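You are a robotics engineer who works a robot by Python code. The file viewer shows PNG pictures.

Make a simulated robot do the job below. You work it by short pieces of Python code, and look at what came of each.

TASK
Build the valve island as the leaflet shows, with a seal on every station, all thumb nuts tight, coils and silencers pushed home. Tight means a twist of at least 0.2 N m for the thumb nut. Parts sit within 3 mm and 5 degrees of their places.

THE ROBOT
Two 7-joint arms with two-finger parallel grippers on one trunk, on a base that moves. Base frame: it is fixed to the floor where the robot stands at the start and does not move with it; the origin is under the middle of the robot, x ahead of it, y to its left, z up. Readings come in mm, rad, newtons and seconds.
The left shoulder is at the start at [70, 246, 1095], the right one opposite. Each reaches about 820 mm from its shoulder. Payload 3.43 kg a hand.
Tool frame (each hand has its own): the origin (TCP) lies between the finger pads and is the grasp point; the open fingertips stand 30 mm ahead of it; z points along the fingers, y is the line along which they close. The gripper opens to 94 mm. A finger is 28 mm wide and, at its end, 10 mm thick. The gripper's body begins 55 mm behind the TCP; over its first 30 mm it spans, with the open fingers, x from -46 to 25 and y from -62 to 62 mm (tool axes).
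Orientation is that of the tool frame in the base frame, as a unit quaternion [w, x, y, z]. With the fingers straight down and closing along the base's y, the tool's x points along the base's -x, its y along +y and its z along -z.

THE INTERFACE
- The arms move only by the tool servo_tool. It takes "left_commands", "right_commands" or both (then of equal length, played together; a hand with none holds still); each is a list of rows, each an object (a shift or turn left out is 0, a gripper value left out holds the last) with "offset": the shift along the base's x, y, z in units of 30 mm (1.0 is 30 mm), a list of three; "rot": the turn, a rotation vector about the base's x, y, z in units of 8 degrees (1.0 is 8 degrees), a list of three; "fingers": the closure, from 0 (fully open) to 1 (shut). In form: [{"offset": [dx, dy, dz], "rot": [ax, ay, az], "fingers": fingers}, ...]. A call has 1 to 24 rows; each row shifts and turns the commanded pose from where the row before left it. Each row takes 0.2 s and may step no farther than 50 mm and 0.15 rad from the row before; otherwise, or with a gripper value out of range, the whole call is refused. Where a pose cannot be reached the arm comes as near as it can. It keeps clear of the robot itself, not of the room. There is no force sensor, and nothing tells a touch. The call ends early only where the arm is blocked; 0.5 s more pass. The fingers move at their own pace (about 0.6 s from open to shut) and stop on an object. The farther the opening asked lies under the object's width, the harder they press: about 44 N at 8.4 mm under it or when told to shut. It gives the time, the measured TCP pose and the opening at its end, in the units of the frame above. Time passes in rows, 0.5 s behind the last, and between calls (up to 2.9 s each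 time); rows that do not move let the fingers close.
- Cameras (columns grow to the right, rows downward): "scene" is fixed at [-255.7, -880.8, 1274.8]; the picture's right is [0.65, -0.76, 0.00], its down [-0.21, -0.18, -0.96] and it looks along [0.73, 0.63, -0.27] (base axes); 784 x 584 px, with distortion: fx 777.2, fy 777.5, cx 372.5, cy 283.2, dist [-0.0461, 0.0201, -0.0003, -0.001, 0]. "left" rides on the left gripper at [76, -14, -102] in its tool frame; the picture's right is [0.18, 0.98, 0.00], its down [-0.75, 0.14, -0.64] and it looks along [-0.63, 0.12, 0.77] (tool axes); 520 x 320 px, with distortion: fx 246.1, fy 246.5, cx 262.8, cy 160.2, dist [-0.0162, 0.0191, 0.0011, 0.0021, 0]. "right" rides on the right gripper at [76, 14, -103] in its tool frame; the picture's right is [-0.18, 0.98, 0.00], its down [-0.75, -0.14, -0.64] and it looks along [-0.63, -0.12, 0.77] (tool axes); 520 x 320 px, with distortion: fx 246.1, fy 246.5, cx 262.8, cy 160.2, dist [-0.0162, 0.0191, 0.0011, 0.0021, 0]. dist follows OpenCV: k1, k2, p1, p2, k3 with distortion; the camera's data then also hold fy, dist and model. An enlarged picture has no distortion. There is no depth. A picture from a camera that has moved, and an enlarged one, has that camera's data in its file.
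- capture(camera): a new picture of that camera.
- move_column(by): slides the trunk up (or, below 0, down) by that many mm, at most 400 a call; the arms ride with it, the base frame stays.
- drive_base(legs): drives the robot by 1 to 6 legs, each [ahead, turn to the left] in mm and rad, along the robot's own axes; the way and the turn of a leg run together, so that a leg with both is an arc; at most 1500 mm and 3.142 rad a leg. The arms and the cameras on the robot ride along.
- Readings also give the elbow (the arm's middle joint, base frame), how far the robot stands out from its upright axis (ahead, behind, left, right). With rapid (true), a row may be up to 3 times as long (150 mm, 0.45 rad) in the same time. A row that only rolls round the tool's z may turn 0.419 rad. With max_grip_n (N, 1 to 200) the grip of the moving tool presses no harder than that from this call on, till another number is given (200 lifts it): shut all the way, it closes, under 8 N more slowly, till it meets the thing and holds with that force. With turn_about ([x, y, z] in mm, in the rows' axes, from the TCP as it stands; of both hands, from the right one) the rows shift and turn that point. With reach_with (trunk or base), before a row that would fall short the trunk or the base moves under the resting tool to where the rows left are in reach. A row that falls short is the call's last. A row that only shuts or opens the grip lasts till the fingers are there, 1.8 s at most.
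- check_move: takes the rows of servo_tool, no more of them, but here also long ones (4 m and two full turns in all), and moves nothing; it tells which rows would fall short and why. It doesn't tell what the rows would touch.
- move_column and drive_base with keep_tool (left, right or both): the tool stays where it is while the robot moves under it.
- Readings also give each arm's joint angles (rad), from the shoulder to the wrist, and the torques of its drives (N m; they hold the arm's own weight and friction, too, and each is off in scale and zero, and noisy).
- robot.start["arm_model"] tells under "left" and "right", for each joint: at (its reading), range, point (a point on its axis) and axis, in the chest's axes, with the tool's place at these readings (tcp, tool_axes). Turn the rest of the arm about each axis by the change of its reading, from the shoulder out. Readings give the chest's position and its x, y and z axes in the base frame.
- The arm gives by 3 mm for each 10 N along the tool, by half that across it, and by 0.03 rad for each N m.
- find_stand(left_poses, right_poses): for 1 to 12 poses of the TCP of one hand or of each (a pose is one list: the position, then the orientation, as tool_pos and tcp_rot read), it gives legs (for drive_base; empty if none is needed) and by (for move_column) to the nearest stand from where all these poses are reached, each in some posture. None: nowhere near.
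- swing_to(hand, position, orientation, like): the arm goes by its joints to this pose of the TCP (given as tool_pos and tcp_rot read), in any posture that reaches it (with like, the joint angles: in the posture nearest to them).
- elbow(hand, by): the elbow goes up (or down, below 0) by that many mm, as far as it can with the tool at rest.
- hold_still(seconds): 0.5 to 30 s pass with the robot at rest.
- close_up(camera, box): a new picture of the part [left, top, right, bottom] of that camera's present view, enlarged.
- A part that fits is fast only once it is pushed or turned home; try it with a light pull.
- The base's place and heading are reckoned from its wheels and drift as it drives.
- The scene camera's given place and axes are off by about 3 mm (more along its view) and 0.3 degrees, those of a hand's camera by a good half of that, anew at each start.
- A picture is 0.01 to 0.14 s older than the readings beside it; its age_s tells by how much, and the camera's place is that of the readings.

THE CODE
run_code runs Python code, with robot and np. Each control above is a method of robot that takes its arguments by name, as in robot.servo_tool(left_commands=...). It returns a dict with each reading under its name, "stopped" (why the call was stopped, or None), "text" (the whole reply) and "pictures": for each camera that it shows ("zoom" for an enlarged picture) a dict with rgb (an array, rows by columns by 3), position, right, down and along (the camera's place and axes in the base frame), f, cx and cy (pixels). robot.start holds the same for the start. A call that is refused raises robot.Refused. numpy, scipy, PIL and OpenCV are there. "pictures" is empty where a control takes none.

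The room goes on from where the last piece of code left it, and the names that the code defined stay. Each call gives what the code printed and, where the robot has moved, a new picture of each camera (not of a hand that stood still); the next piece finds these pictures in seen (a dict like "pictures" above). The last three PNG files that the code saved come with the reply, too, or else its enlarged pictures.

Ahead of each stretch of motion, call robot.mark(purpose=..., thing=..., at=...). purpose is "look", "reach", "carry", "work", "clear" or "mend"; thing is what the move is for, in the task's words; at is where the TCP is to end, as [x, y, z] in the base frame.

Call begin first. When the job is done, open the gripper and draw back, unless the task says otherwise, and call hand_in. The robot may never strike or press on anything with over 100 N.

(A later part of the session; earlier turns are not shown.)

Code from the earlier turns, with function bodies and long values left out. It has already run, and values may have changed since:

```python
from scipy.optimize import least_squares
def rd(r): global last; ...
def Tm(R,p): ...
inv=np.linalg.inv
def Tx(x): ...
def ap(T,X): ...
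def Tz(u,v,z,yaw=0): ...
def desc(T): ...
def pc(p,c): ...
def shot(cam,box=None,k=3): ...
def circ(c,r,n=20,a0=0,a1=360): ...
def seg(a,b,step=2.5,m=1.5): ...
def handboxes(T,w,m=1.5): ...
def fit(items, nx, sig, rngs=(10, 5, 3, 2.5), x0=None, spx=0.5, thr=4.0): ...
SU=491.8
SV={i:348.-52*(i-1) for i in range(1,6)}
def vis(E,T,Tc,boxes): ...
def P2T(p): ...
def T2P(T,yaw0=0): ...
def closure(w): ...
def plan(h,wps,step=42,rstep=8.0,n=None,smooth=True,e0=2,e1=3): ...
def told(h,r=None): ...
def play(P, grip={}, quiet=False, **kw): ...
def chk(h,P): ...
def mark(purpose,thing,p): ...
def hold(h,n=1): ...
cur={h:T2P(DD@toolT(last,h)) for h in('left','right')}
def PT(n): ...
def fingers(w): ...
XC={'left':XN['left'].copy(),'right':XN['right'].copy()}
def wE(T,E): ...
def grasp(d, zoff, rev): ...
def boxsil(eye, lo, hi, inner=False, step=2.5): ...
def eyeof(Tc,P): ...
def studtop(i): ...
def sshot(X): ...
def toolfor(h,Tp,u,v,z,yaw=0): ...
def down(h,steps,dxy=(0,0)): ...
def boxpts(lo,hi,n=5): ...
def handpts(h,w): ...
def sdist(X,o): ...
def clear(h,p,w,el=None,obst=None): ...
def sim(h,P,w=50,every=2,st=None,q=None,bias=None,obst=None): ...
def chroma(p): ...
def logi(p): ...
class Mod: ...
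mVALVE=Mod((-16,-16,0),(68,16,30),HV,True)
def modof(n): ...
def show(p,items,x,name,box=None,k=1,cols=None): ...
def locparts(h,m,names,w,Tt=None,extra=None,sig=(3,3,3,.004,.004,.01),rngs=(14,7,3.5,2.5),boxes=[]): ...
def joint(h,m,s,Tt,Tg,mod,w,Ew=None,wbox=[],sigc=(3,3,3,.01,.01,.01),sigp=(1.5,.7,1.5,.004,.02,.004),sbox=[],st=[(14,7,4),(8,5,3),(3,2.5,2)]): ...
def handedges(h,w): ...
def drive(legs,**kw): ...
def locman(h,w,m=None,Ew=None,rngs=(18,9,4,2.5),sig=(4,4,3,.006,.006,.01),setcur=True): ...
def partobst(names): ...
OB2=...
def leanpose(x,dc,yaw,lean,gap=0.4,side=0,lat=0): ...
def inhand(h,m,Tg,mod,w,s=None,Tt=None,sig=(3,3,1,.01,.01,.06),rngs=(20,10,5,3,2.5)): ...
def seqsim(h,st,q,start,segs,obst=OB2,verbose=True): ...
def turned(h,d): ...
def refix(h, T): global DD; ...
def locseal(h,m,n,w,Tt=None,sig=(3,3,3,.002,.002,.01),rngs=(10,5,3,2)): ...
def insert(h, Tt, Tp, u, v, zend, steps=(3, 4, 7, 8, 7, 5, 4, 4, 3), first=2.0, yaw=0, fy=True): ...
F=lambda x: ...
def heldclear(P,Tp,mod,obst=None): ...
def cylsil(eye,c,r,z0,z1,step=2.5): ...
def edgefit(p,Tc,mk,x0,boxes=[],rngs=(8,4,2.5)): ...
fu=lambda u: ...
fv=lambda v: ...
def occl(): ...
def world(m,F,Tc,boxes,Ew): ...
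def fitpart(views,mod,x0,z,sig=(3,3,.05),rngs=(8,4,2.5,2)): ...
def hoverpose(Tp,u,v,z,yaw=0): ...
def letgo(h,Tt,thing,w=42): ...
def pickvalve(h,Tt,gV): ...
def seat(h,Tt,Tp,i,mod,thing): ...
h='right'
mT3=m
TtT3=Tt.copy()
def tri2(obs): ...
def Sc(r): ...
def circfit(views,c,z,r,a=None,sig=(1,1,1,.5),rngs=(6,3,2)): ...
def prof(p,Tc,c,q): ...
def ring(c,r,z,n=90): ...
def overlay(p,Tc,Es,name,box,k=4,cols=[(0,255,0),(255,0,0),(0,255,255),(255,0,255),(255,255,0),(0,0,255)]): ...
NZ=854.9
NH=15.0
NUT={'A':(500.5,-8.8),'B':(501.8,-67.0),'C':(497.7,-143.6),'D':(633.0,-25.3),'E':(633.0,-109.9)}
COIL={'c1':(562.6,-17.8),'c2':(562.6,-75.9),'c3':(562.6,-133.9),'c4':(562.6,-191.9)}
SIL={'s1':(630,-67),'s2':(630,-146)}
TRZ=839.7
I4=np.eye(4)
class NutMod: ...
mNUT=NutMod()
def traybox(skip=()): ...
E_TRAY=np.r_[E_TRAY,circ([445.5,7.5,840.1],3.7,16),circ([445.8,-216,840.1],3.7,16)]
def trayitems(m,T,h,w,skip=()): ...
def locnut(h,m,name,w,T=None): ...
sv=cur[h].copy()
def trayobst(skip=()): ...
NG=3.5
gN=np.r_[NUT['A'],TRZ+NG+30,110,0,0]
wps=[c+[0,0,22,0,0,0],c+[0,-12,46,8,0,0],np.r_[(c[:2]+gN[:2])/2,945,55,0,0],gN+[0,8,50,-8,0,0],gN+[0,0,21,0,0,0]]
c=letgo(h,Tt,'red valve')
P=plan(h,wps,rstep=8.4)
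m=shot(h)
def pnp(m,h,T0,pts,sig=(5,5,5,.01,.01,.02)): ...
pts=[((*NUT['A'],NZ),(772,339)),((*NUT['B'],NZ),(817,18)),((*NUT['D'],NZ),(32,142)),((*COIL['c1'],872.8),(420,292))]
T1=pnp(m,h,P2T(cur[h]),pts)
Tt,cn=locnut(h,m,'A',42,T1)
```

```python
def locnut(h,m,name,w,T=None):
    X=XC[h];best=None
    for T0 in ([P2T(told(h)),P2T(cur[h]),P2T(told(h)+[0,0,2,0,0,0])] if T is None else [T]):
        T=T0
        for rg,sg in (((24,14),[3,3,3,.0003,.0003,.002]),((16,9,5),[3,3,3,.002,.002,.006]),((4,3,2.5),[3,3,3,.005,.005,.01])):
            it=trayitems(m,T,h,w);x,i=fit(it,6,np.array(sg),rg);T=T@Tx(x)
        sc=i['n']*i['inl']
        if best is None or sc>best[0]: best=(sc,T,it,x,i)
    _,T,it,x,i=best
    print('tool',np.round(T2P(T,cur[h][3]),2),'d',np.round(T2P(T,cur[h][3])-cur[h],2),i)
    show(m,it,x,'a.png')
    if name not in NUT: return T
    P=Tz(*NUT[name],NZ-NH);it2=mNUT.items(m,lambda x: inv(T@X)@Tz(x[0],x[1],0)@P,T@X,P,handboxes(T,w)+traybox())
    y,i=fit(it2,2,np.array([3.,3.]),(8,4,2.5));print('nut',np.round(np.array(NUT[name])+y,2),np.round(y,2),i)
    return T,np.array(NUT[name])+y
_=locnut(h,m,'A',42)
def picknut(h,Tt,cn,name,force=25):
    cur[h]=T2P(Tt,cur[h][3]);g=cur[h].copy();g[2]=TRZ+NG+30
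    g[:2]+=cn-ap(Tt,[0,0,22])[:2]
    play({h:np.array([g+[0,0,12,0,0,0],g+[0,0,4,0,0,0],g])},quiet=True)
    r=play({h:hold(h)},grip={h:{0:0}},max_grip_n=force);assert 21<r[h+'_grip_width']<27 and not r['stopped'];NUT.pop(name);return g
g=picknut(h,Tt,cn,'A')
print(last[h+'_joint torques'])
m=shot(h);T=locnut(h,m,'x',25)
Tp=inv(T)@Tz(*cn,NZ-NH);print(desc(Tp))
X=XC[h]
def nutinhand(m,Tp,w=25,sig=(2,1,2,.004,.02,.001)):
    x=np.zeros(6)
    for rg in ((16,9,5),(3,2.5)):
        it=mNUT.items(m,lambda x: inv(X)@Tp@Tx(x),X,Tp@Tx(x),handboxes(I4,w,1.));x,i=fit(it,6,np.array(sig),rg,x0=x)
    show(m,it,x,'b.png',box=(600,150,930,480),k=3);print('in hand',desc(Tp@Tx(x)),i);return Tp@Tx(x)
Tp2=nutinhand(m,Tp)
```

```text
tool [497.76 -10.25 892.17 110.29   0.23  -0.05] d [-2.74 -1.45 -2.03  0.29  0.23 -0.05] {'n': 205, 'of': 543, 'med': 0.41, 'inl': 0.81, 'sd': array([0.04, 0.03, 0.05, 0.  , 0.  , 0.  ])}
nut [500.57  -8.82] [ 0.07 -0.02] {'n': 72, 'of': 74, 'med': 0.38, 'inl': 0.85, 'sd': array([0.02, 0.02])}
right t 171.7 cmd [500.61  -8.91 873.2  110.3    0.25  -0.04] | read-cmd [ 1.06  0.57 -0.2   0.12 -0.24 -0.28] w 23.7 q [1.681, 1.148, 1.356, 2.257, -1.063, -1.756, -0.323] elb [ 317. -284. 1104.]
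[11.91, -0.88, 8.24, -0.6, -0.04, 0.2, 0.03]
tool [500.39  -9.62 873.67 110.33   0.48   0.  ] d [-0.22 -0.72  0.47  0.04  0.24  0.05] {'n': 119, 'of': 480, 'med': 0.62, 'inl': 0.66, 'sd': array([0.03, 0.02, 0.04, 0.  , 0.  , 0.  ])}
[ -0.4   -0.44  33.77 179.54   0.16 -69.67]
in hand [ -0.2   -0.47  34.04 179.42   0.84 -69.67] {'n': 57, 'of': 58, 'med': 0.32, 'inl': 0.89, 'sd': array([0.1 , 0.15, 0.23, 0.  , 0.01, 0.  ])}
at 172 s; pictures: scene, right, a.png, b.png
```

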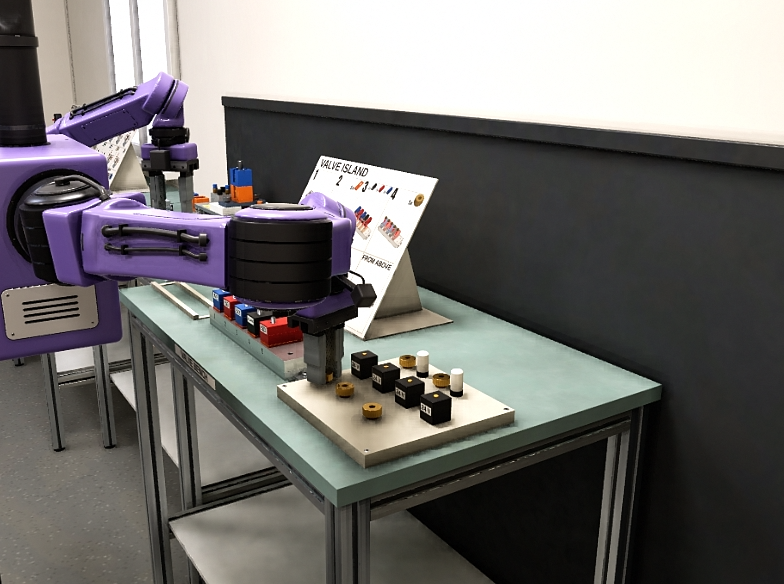

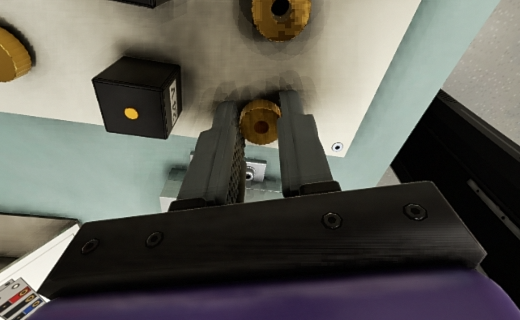

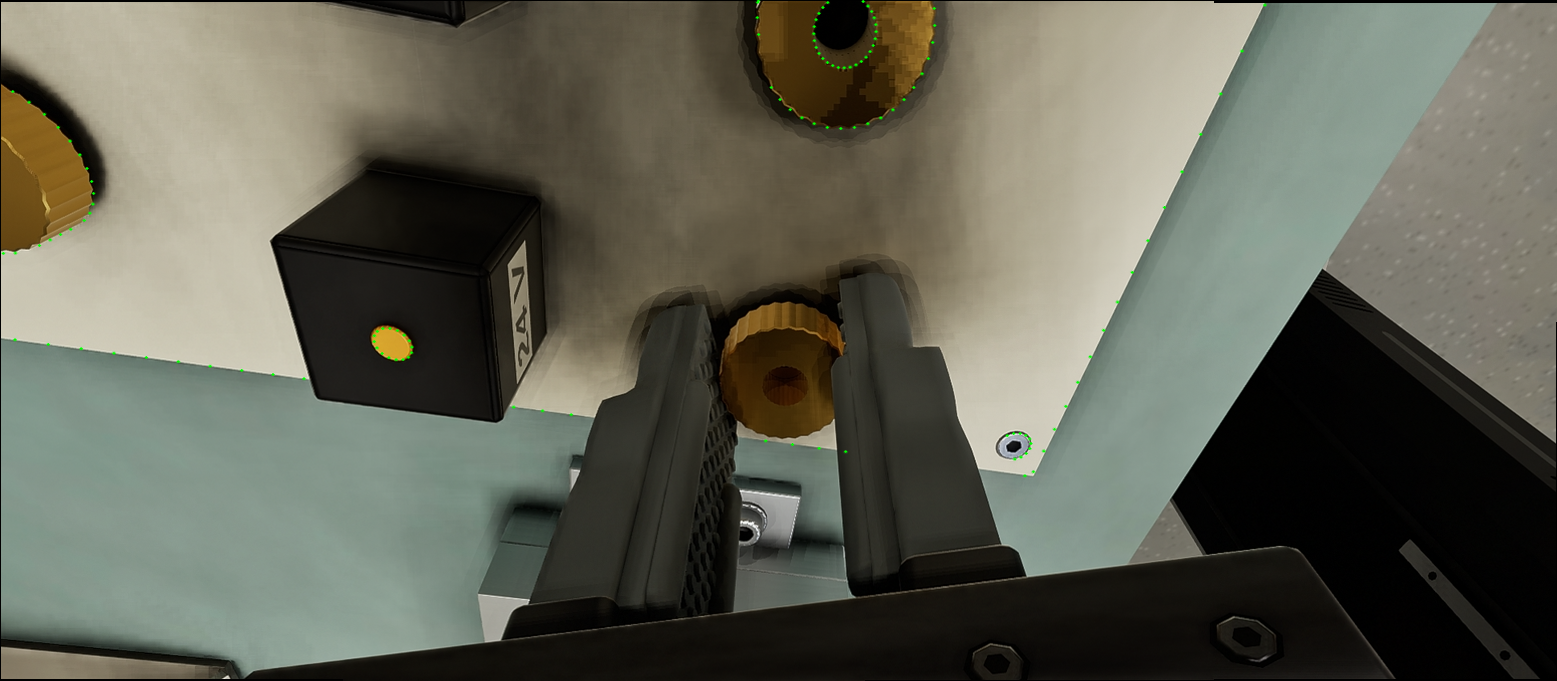

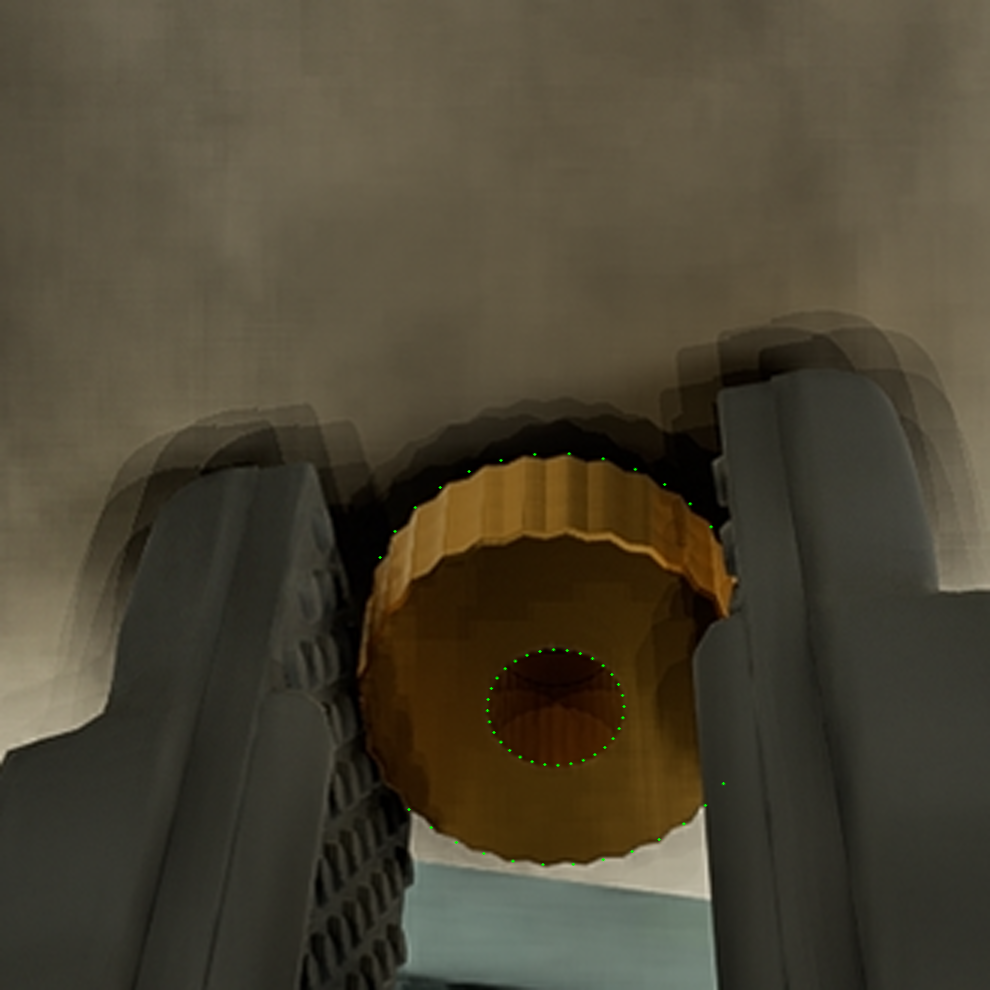

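```python
print(mVALVE.box)
Tp=Tm(np.diag([-1.,1,-1]),Tp2[:3,3])
def nuthover(Tp,i,yaw,z=903.1): return hoverpose(Tp,SU,SV[i],z,yaw)
hp=nuthover(Tp,5,252)
g=cur[h].copy()
wps=[g+[0,0,20,3,0,0],g+[-3,6,56,16,0,0],np.r_[(g[:2]+hp[:2])/2,952,(g[3]+hp[3])/2,0,0],hp+[0,-8,12,-10,0,0],hp]
P=plan(h,wps,rstep=8.4);print(np.round(P,1));sim(h,P,25,obst=trayobst());chk(h,P)
```

```text
((np.int64(-17), np.int64(-17), np.int64(0)), (np.int64(69), np.int64(17), np.int64(30)))
[[500.6  -8.9 893.5 113.4   0.2  -0. ]
 [498.6  -5.8 921.2 121.5   0.2  -0. ]
 [497.5  -0.6 932.  129.7   0.2  -0. ]
 [497.2   7.1 937.9 137.8   0.2  -0. ]
 [497.   16.9 942.8 146.    0.2  -0. ]
 [496.9  28.1 946.6 154.1   0.1  -0. ]
 [496.8  40.  949.4 162.3   0.1  -0. ]
 [496.7  51.7 951.2 170.4   0.   -0. ]
 [496.5  62.5 952.  178.6   0.   -0. ]
 [496.2  72.1 952.  186.8   0.    0. ]
 [495.7  81.7 951.9 194.9   0.    0. ]
 [494.9  91.2 951.7 203.1   0.    0. ]
 [494.2 100.5 951.5 211.2   0.    0. ]
 [493.4 109.5 951.1 219.4   0.    0. ]
 [492.8 118.1 950.5 227.5   0.    0. ]
 [492.4 126.2 949.8 235.7   0.    0. ]
 [492.3 133.6 948.3 243.8   0.    0. ]
 [492.3 138.  941.2 249.3   0.    0. ]
 [492.3 140.  937.1 252.    0.    0. ]]
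0 [501.  -9. 893. 113.   0.  -0.] [ 1.72  1.16  1.38  2.27 -0.99 -1.8  -0.36] 0.0 elb [ 312. -286. 1110.] [(21.9, 'fingers', 'c1'), (23.4, 'fingers', 'tray'), (25.8, 'fingers', 'nutB')]
2 [497.  -1. 932. 130.   0.  -0.] [ 1.81  1.14  1.42  2.27 -0.85 -1.89 -0.58] 0.0 elb [ 315. -283. 1124.] [(39.0, 'fingers', 'c1')]
4 [497.  17. 943. 146.   0.  -0.] [ 1.83  1.08  1.43  2.26 -0.81 -1.9  -0.8 ] 0.0 elb [ 329. -274. 1131.] []
6 [497.  40. 949. 162.   0.  -0.] [ 1.83  1.    1.45  2.25 -0.79 -1.9  -1.03] 0.0 elb [ 348. -261. 1137.] []
8 [497.  63. 952. 179.   0.  -0.] [ 1.83  0.92  1.46  2.23 -0.78 -1.89 -1.26] 0.0 elb [ 365. -247. 1142.] []
10 [496.  82. 952. 195.   0.   0.] [ 1.82  0.85  1.47  2.21 -0.78 -1.88 -1.5 ] 0.0 elb [ 379. -233. 1144.] [(36.3, 'fingers', 'valves'), (37.2, 'fingers', 'studs')]
12 [494. 101. 951. 211.   0.   0.] [ 1.82  0.79  1.48  2.19 -0.78 -1.87 -1.74] 0.0 elb [ 392. -219. 1146.] [(24.8, 'fingers', 'studs'), (33.5, 'fingers', 'valves')]
14 [493. 118. 951. 228.   0.   0.] [ 1.81  0.72  1.49  2.17 -0.79 -1.86 -1.99] 0.0 elb [ 404. -206. 1147.] [(22.5, 'fingers', 'studs'), (32.5, 'fingers', 'valves')]
16 [492. 134. 948. 244.   0.   0.] [ 1.8   0.67  1.5   2.14 -0.8  -1.85 -2.25] 0.0 elb [ 414. -193. 1146.] [(20.3, 'fingers', 'studs'), (30.3, 'fingers', 'valves')]
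18 [492. 140. 937. 252.   0.   0.] [ 1.77  0.65  1.49  2.14 -0.84 -1.84 -2.38] 0.0 elb [ 419. -187. 1140.] [(9.2, 'fingers', 'studs'), (19.1, 'fingers', 'valves')]
right 19 every row is in reach
at 172 s; pictures: scene
```

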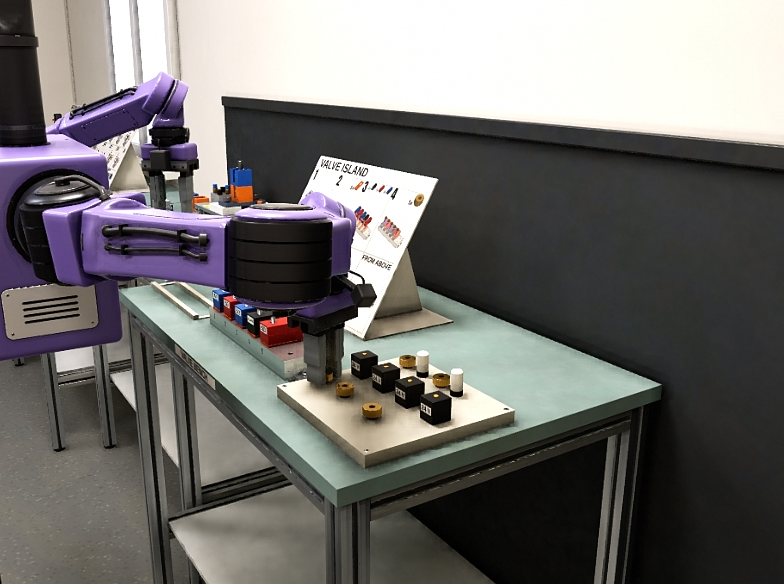

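```python
hp=nuthover(Tp,5,260)
wps=[g+[0,0,20,3,0,0],g+[-3,6,56,16,0,0],np.r_[(g[:2]+hp[:2])/2,952,(g[3]+hp[3])/2,0,0],hp+[0,-8,12,-10,0,0],hp]
P=plan(h,wps,rstep=8.4)
mark('carry','thumb nut',hp-[0,0,12,0,0,0])
r=play({h:P});print(r[h+'_joint torques'])
class NutMod2(NutMod): box=((-11,-11,0),(11,11,14.5))
m=shot(h);s=sshot([SU,SV[5],905])
Tt,Tp2=joint(h,m,s,P2T(cur[h]),Tp,mNUT,25,sigp=(.7,.5,1,.004,.02,.001))
```

```text
right t 176.2 cmd [492.3  140.12 937.14 260.     0.     0.  ] | read-cmd [ 0.31 -1.63 -1.14 -0.13  0.04 -0.51] w 23.7 q [1.426, 0.634, 1.792, 2.145, -0.843, -2.175, -2.321] elb [ 425. -183. 1072.]
[13.75, -0.4, 9.26, -0.59, -0.14, 0.15, 0.01]
tool [493.27 138.76 937.97 259.65   0.27  -0.07] d [ 0.97 -1.36  0.83 -0.35  0.27 -0.07]
in hand [  -0.73   -0.34   34.35 -179.95    0.35 -180.  ] {'n': 169, 'of': 233, 'med': 0.22, 'inl': 0.88, 'sd': array([0.07, 0.06, 0.14, 0.09, 0.05, 0.12])}
PART [ 492.82  137.94  903.62    0.13   -0.61 -100.35]
at 176 s; pictures: scene, right, a.png, b.png
```

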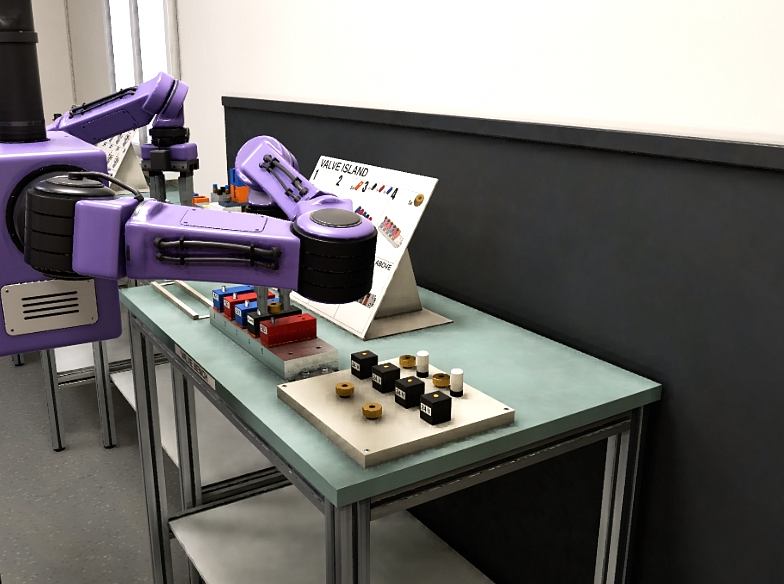

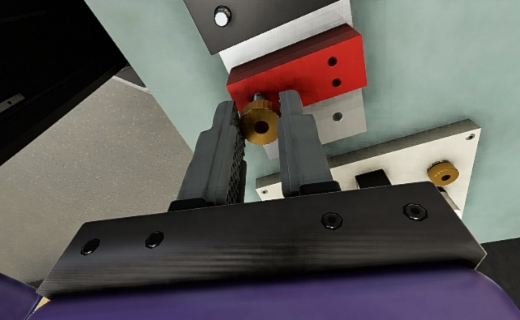

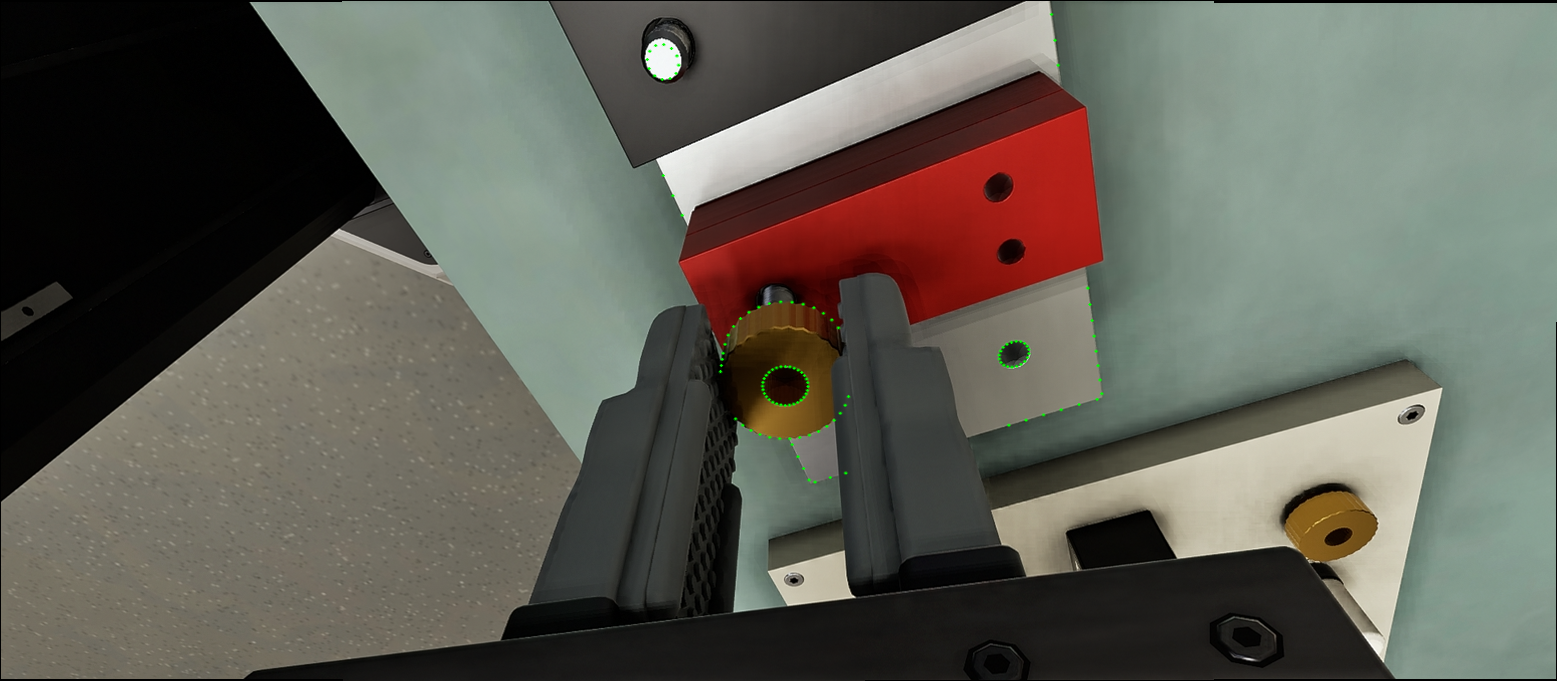

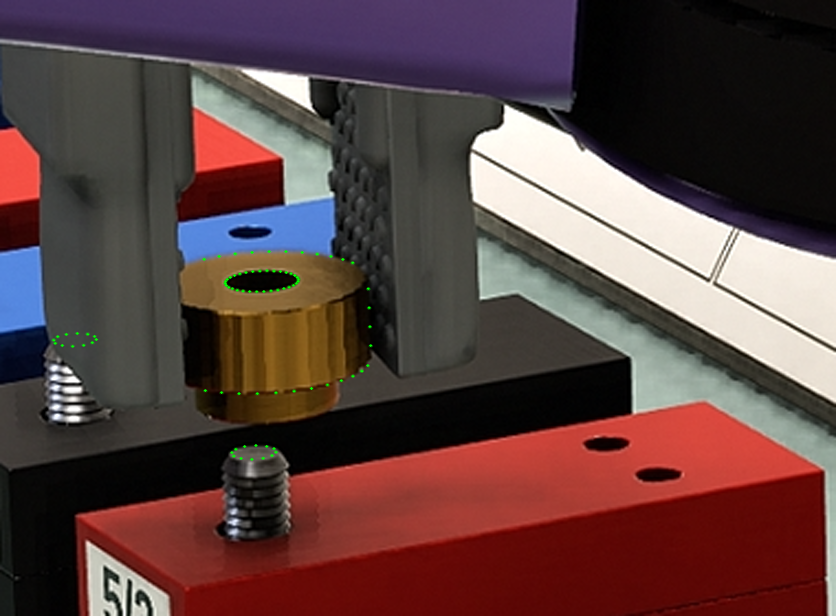

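```python
r=robot.elbow(hand='right',by=120);print(r['text'][:600]);
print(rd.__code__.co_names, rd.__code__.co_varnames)
rd(r)
print(last['right_joint angles'] if 'right_joint angles' in last else last.keys())
m=shot(h);s=sshot([SU,SV[5],905])
Tt,Tp2=joint(h,m,s,Tt,Tp2,mNUT,25,sigp=(.7,.5,1,.004,.02,.001));print(told(h))
```

```text
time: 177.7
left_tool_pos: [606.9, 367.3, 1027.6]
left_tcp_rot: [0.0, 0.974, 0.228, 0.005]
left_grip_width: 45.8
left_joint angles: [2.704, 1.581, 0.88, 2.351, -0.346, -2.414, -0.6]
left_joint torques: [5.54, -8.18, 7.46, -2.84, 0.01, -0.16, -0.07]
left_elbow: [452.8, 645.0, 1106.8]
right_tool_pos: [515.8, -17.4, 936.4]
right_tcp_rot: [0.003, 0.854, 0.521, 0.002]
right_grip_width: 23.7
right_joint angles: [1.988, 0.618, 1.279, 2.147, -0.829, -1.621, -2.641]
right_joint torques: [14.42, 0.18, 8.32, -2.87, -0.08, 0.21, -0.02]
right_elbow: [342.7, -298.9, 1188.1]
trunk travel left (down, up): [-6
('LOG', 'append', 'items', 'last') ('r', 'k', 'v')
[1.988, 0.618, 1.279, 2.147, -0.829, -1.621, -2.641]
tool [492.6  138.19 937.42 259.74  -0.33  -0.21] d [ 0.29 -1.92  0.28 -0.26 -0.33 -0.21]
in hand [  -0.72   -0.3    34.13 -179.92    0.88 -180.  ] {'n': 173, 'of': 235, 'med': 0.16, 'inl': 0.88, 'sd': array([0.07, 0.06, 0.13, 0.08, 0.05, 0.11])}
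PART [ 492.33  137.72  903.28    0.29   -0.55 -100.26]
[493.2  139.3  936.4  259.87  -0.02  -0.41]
at 178 s; pictures: scene, a.png, b.png
```

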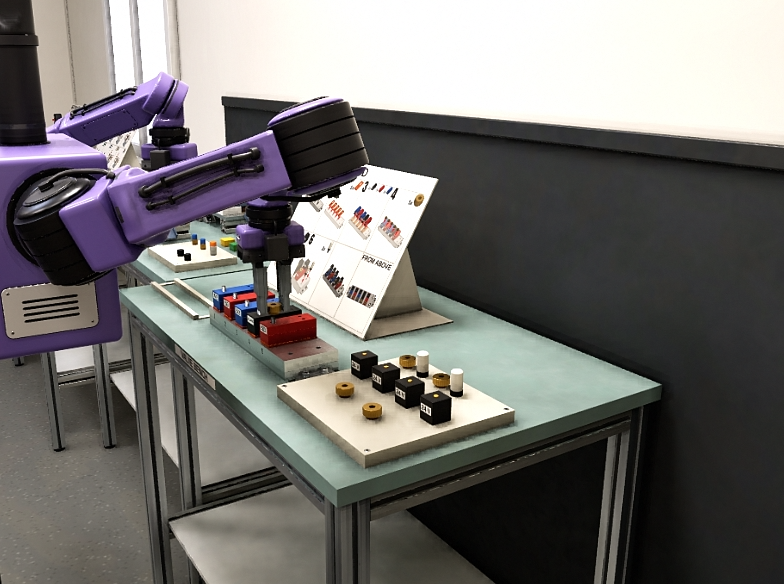

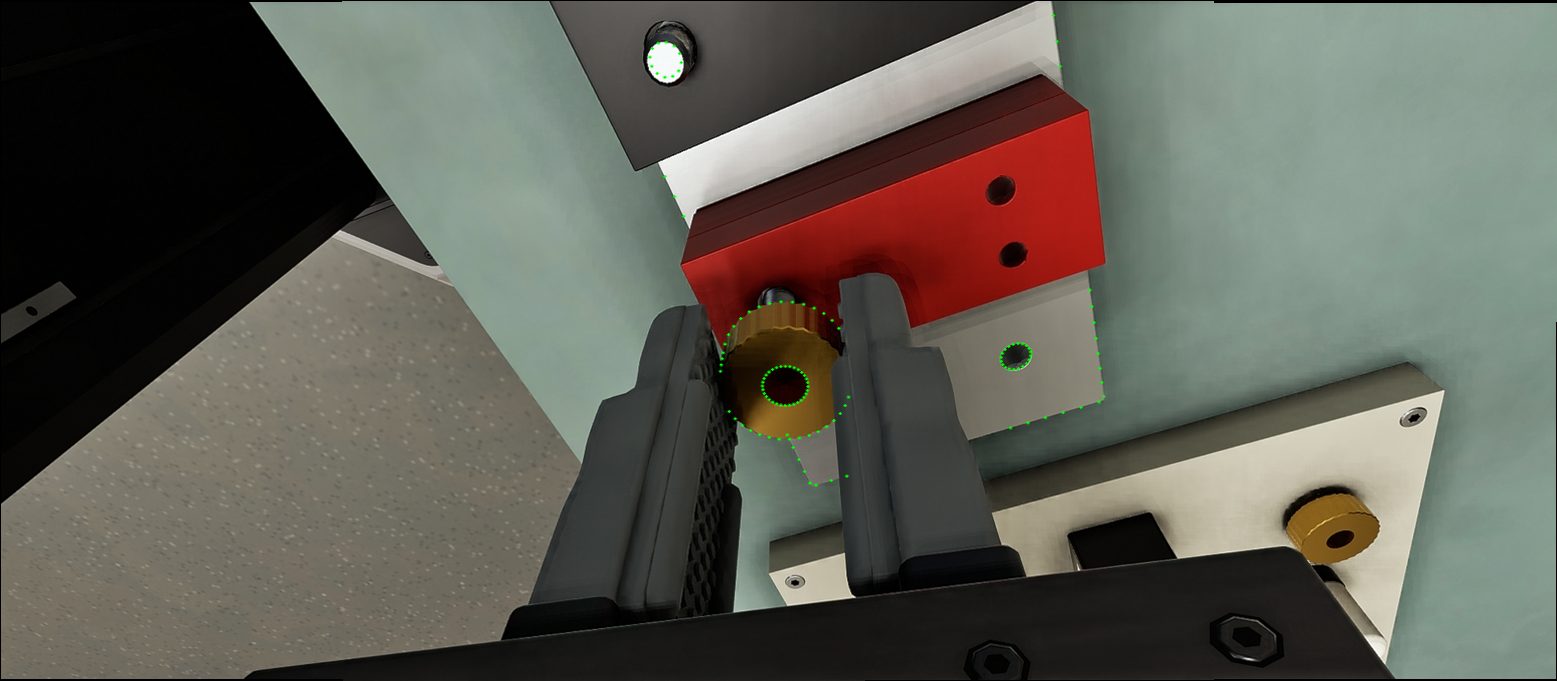

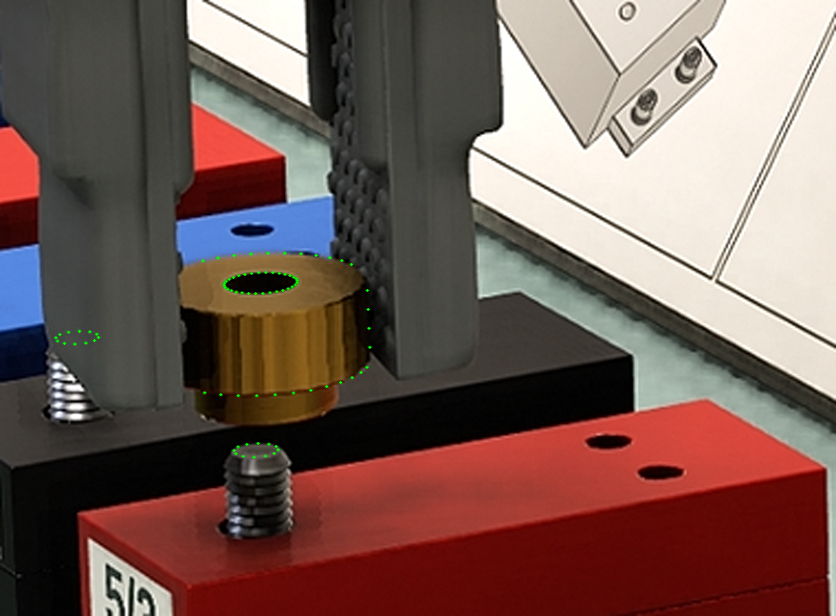

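```python
Tp=Tp2
mark('carry','thumb nut',hp-[0,0,12,0,0,0])
r=insert(h,Tt,Tp,SU,SV[5],892.3,steps=(2,2.5,2,1.5),first=3.0,fy=False)
print(r[h+'_joint torques'])
m=shot(h);s=sshot([SU,SV[5],905])
Tt,Tp2=joint(h,m,s,P2T(cur[h]),Tp,mNUT,25,sigc=(2,2,3,.003,.003,.006),sigp=(.5,.5,1,.004,.02,.001))
```

```text
right t 179.0 cmd [492.07 140.48 926.44 259.74  -0.33  -0.21] | read-cmd [ 0.54  0.41 -0.64  0.03  0.45  0.01] w 23.7 q [1.967, 0.604, 1.267, 2.143, -0.857, -1.604, -2.639] elb [ 413. -180. 1184.]
[14.44, 0.77, 9.48, -3.14, -0.52, 0.33, -0.01]
tool [492.08 140.03 926.62 259.73  -0.12  -0.08] d [ 0.01 -0.45  0.18 -0.01  0.22  0.13]
in hand [ -0.41  -0.34  34.11 179.98  -0.49 180.  ] {'n': 174, 'of': 239, 'med': 0.24, 'inl': 0.91, 'sd': array([0.06, 0.06, 0.11, 0.08, 0.05, 0.1 ])}
PART [ 491.73  139.75  892.51    0.06    0.6  -100.27]
at 179 s; pictures: scene, right, a.png, b.png
```

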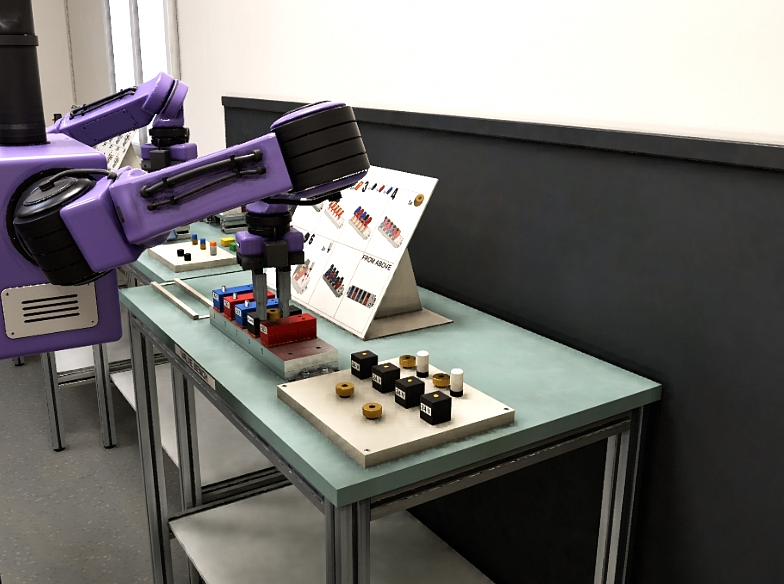

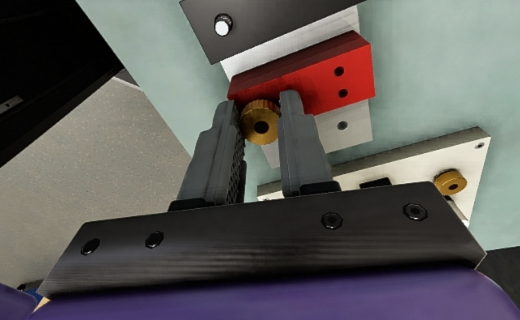

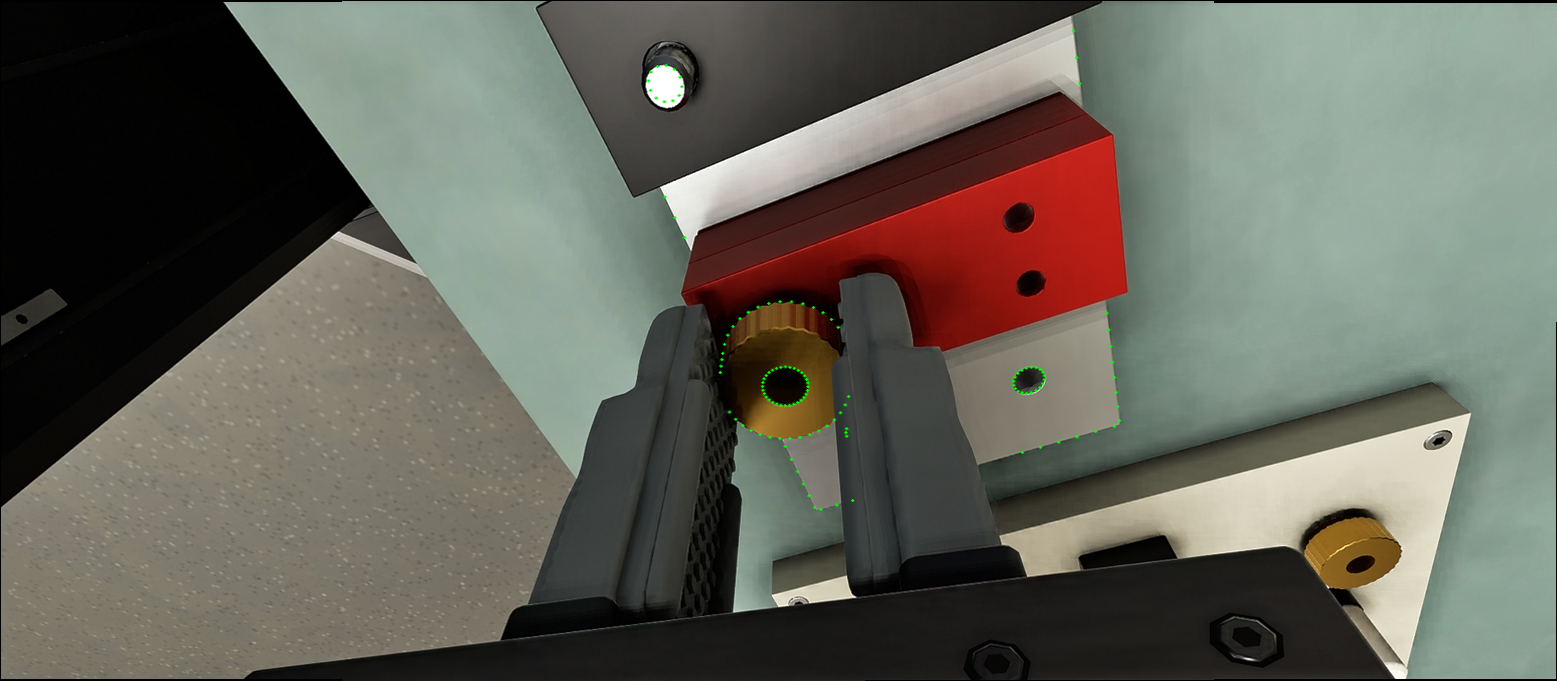

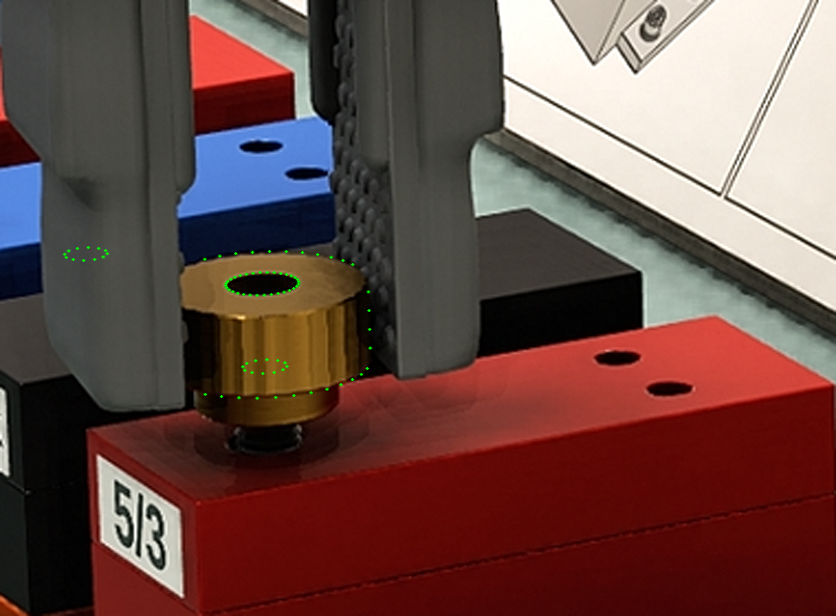

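```python
Tp=Tp2;cur[h]=T2P(Tt,cur[h][3])
r=play({h:down(h,[2,1.5,1.0])})
print(r[h+'_joint torques'])
m=shot(h);s=sshot([SU,SV[5],905])
Tt,Tp2=joint(h,m,s,P2T(cur[h]),Tp,mNUT,25,sigc=(2,2,3,.003,.003,.006),sigp=(.5,.5,1,.004,.02,.001))
```

```text
right t 179.9 cmd [492.08 140.03 922.12 259.73  -0.12  -0.08] | read-cmd [ 0.53  0.86  3.68  0.03  0.26 -0.37] w 23.7 q [1.967, 0.604, 1.265, 2.142, -0.862, -1.602, -2.637] elb [ 416. -177. 1186.]
[11.49, -1.88, 6.28, -2.18, -0.39, 0.81, 0.0]
tool [492.06 140.04 926.56 259.67  -0.14  -0.22] d [-0.02  0.    4.44 -0.06 -0.03 -0.14]
in hand [ -0.43  -0.35  34.07 179.9   -0.48 180.  ] {'n': 175, 'of': 239, 'med': 0.25, 'inl': 0.9, 'sd': array([0.06, 0.06, 0.11, 0.08, 0.05, 0.1 ])}
PART [ 491.78  139.74  892.48    0.12    0.62 -100.33]
at 180 s; pictures: scene, a.png, b.png
```

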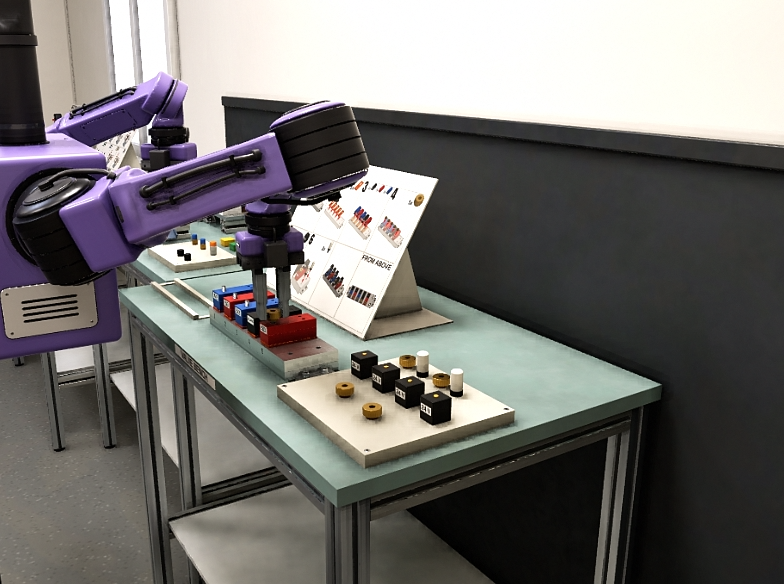

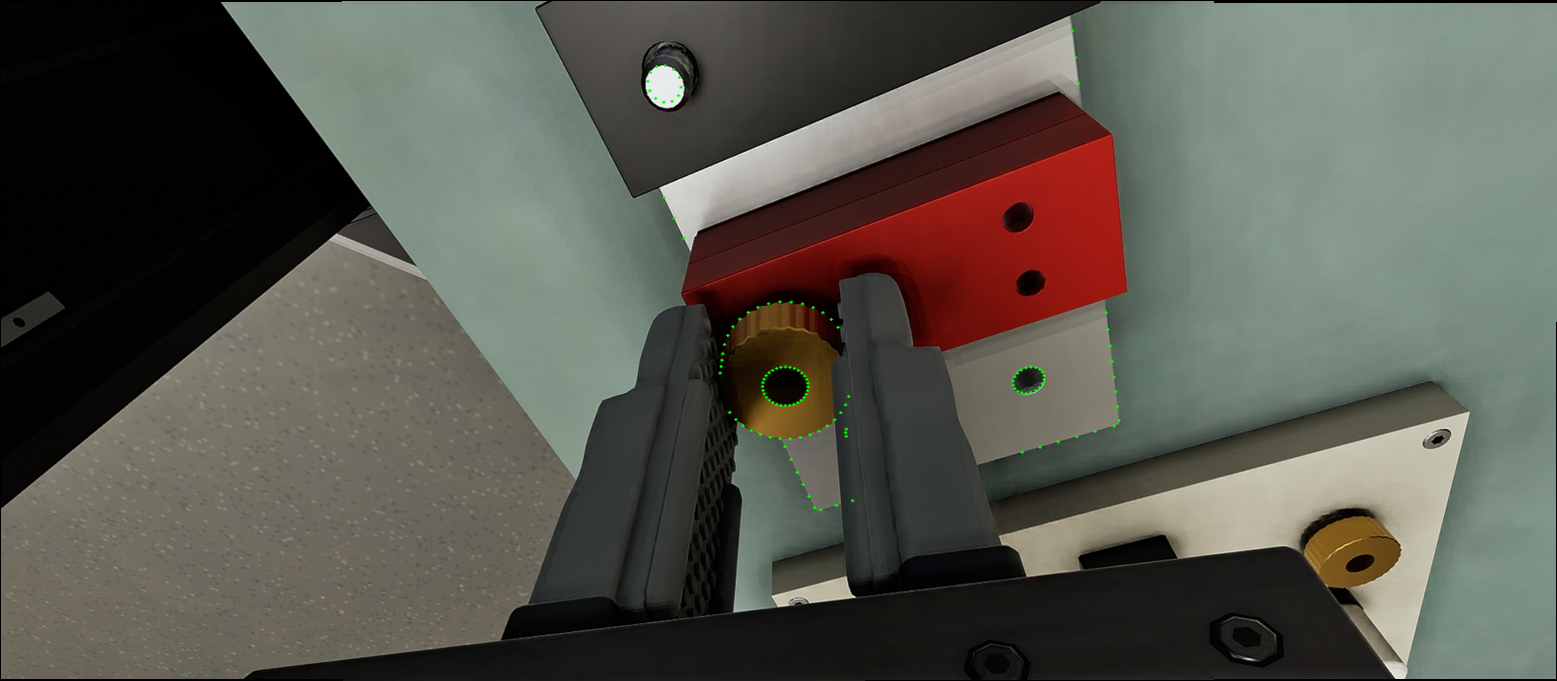

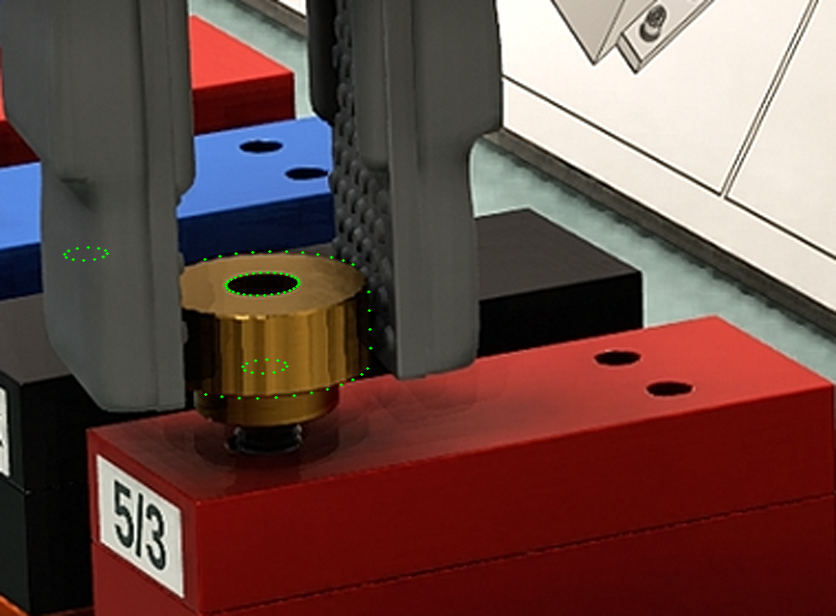

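```python
from scipy.spatial.transform import Rotation as Rot
def toolz(h):
    q=last[h+'_tcp_rot'];return Rot.from_quat([q[1],q[2],q[3],q[0]]).as_matrix()[:,2]
def roll(h,degs,grip=None,dz=None,ax=None,**kw):
    # degs>0 : clockwise seen from above (round the tool's +z)
    ax=toolz(h) if ax is None else ax;rows=[]
    for j,d in enumerate(degs):
        row={'rot':[float(a) for a in ax*d/8.]}
        if dz is not None and dz[j]: row['offset']=[0,0,float(dz[j]/30.)]
        if grip and j in grip: row['fingers']=float(closure(grip[j]))
        rows.append(row)
    r=robot.servo_tool(**{h+'_commands':rows},**kw);rd(r)
    cur[h][3]-=sum(degs);cur[h][2]+=0 if dz is None else sum(dz)
    print('t',r['time'],'stop',r['stopped'],'told',np.round(told(h),2),'cur',np.round(cur[h][:4],1),'w',r[h+'_grip_width'],'q',r[h+'_joint angles'],'tq',r[h+'_joint torques'],'elbz',r[h+'_elbow'][2])
    return r
print(closure(30),closure(0),told(h))
mark('work','thumb nut',cur[h])
r=roll(h,[10,20,20,20,20,20,10])
m=shot(h);s=sshot([SU,SV[5],905])
T0=P2T(cur[h]+[0,0,3.5,0,0,0])
Tt,Tp2=joint(h,m,s,T0,Tp,mNUT,25,sigc=(2,2,3,.003,.003,.02),sigp=(.5,.5,1,.004,.02,.001))
```

```text
0.6808510638297872 1.0 [492.61 140.89 925.8  259.77   0.14  -0.45]
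t 181.8 stop None told [492.42 139.79 923.4  140.48  -1.13   0.09] cur [492.1 140.  922.1 139.7] w 23.6 q [2.358, 0.417, 0.909, 2.143, -0.726, -1.206, -0.829] tq [11.8, -0.82, 7.83, -4.41, 0.45, 1.92, 0.08] elbz 1277.4
tool [493.62 138.14 924.87 140.53  -0.11  -0.23] d [ 1.54 -1.89  2.75  0.8   0.01 -0.14]
in hand [ -1.43  -0.32  32.53 179.93  -0.17 180.  ] {'n': 94, 'of': 152, 'med': 0.2, 'inl': 0.95, 'sd': array([0.2 , 0.21, 0.23, 0.15, 0.06, 0.19])}
PART [492.69 139.16 892.33   0.15   0.28 140.53]
at 182 s; pictures: scene, right, a.png, b.png
```

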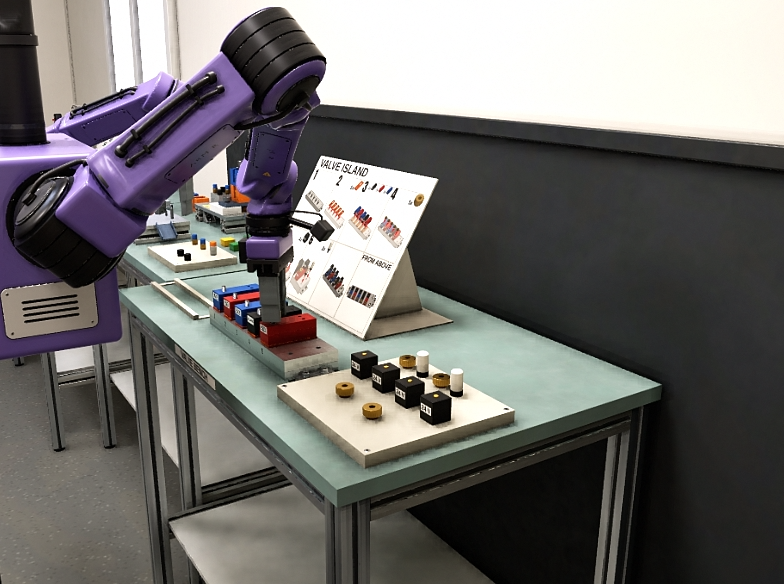

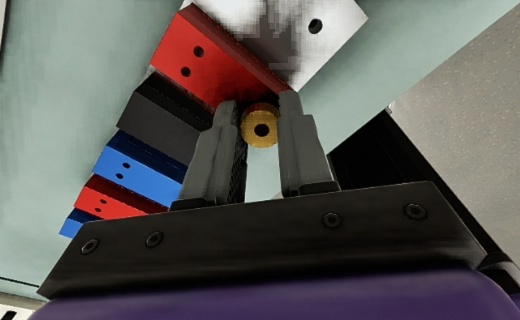

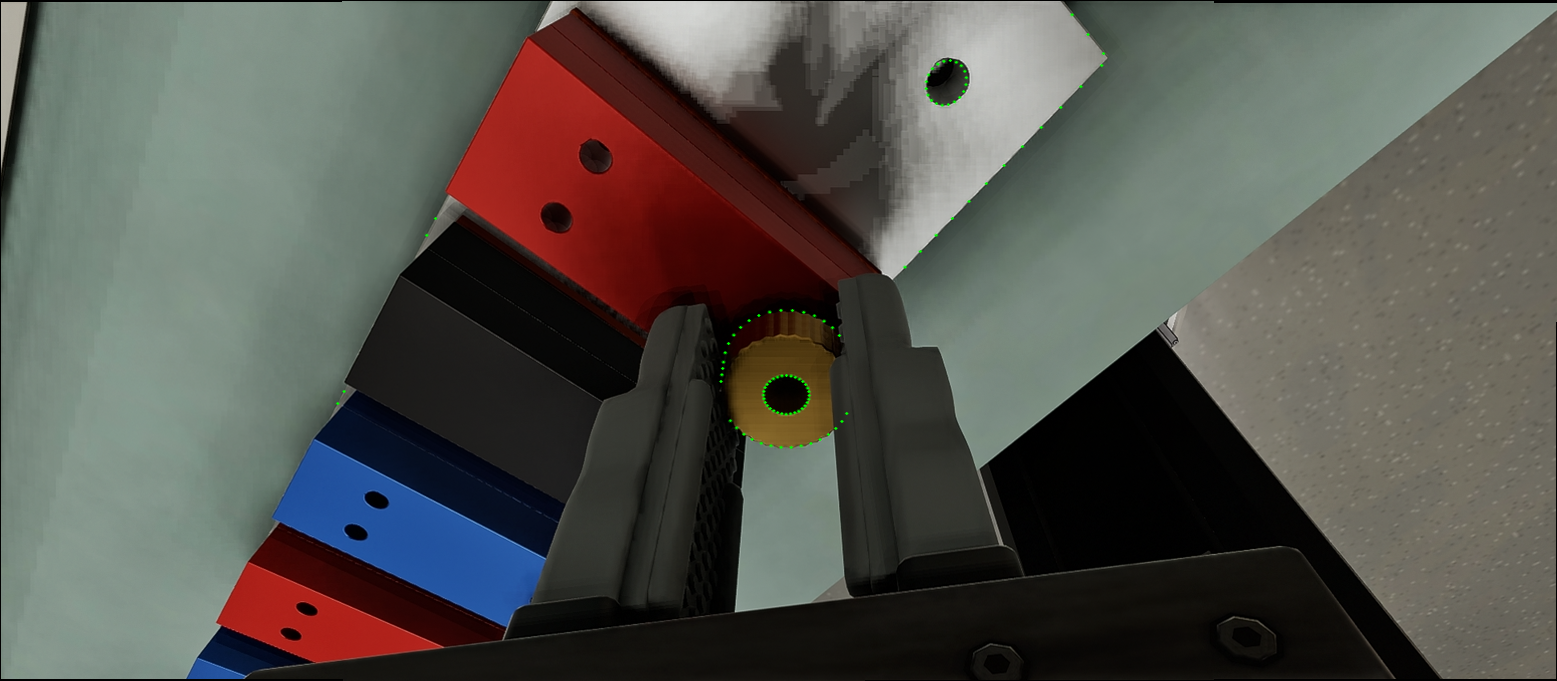

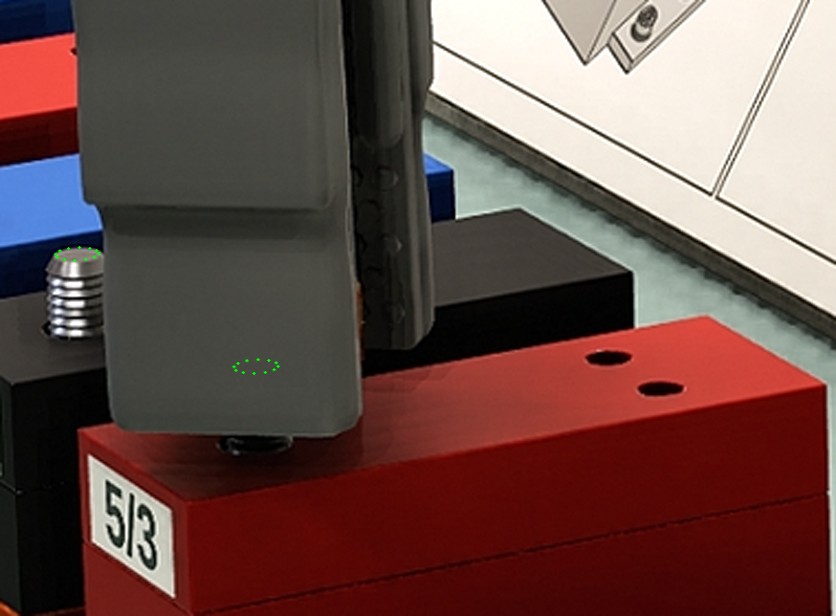

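```python
r=roll(h,[12,20,20,14,6],ax=np.array([0,0,-1.]))
m=shot(h);s=sshot([SU,SV[5],905])
T0=P2T(told(h)+[-.5,-.8,.8,0,0,0])
Tt,Tp2=joint(h,m,s,T0,Tp2,mNUT,25,sigc=(2,2,3,.006,.006,.01),sigp=(1,.5,2,.004,.02,.001))
```

```text
t 183.5 stop None told [492.   139.45 923.9   68.27  -1.17   0.33] cur [492.1 140.  922.1  67.7] w 23.7 q [2.587, 0.194, 0.71, 2.133, -0.457, -0.969, 0.133] tq [11.36, 3.18, 7.48, -6.99, 0.44, 2.31, 0.1] elbz 1324.7
tool [491.13 139.47 924.13  68.27  -1.38   0.28] d [-0.94 -0.56  2.01  0.54 -1.27  0.36]
in hand [ -1.43  -0.43  32.36 179.86   1.36 180.  ] {'n': 195, 'of': 215, 'med': 0.3, 'inl': 0.82, 'sd': array([0.2 , 0.06, 0.14, 0.11, 0.05, 0.15])}
PART [491.92 139.85 891.75  -0.42   0.03  68.28]
at 184 s; pictures: scene, right, a.png, b.png
```

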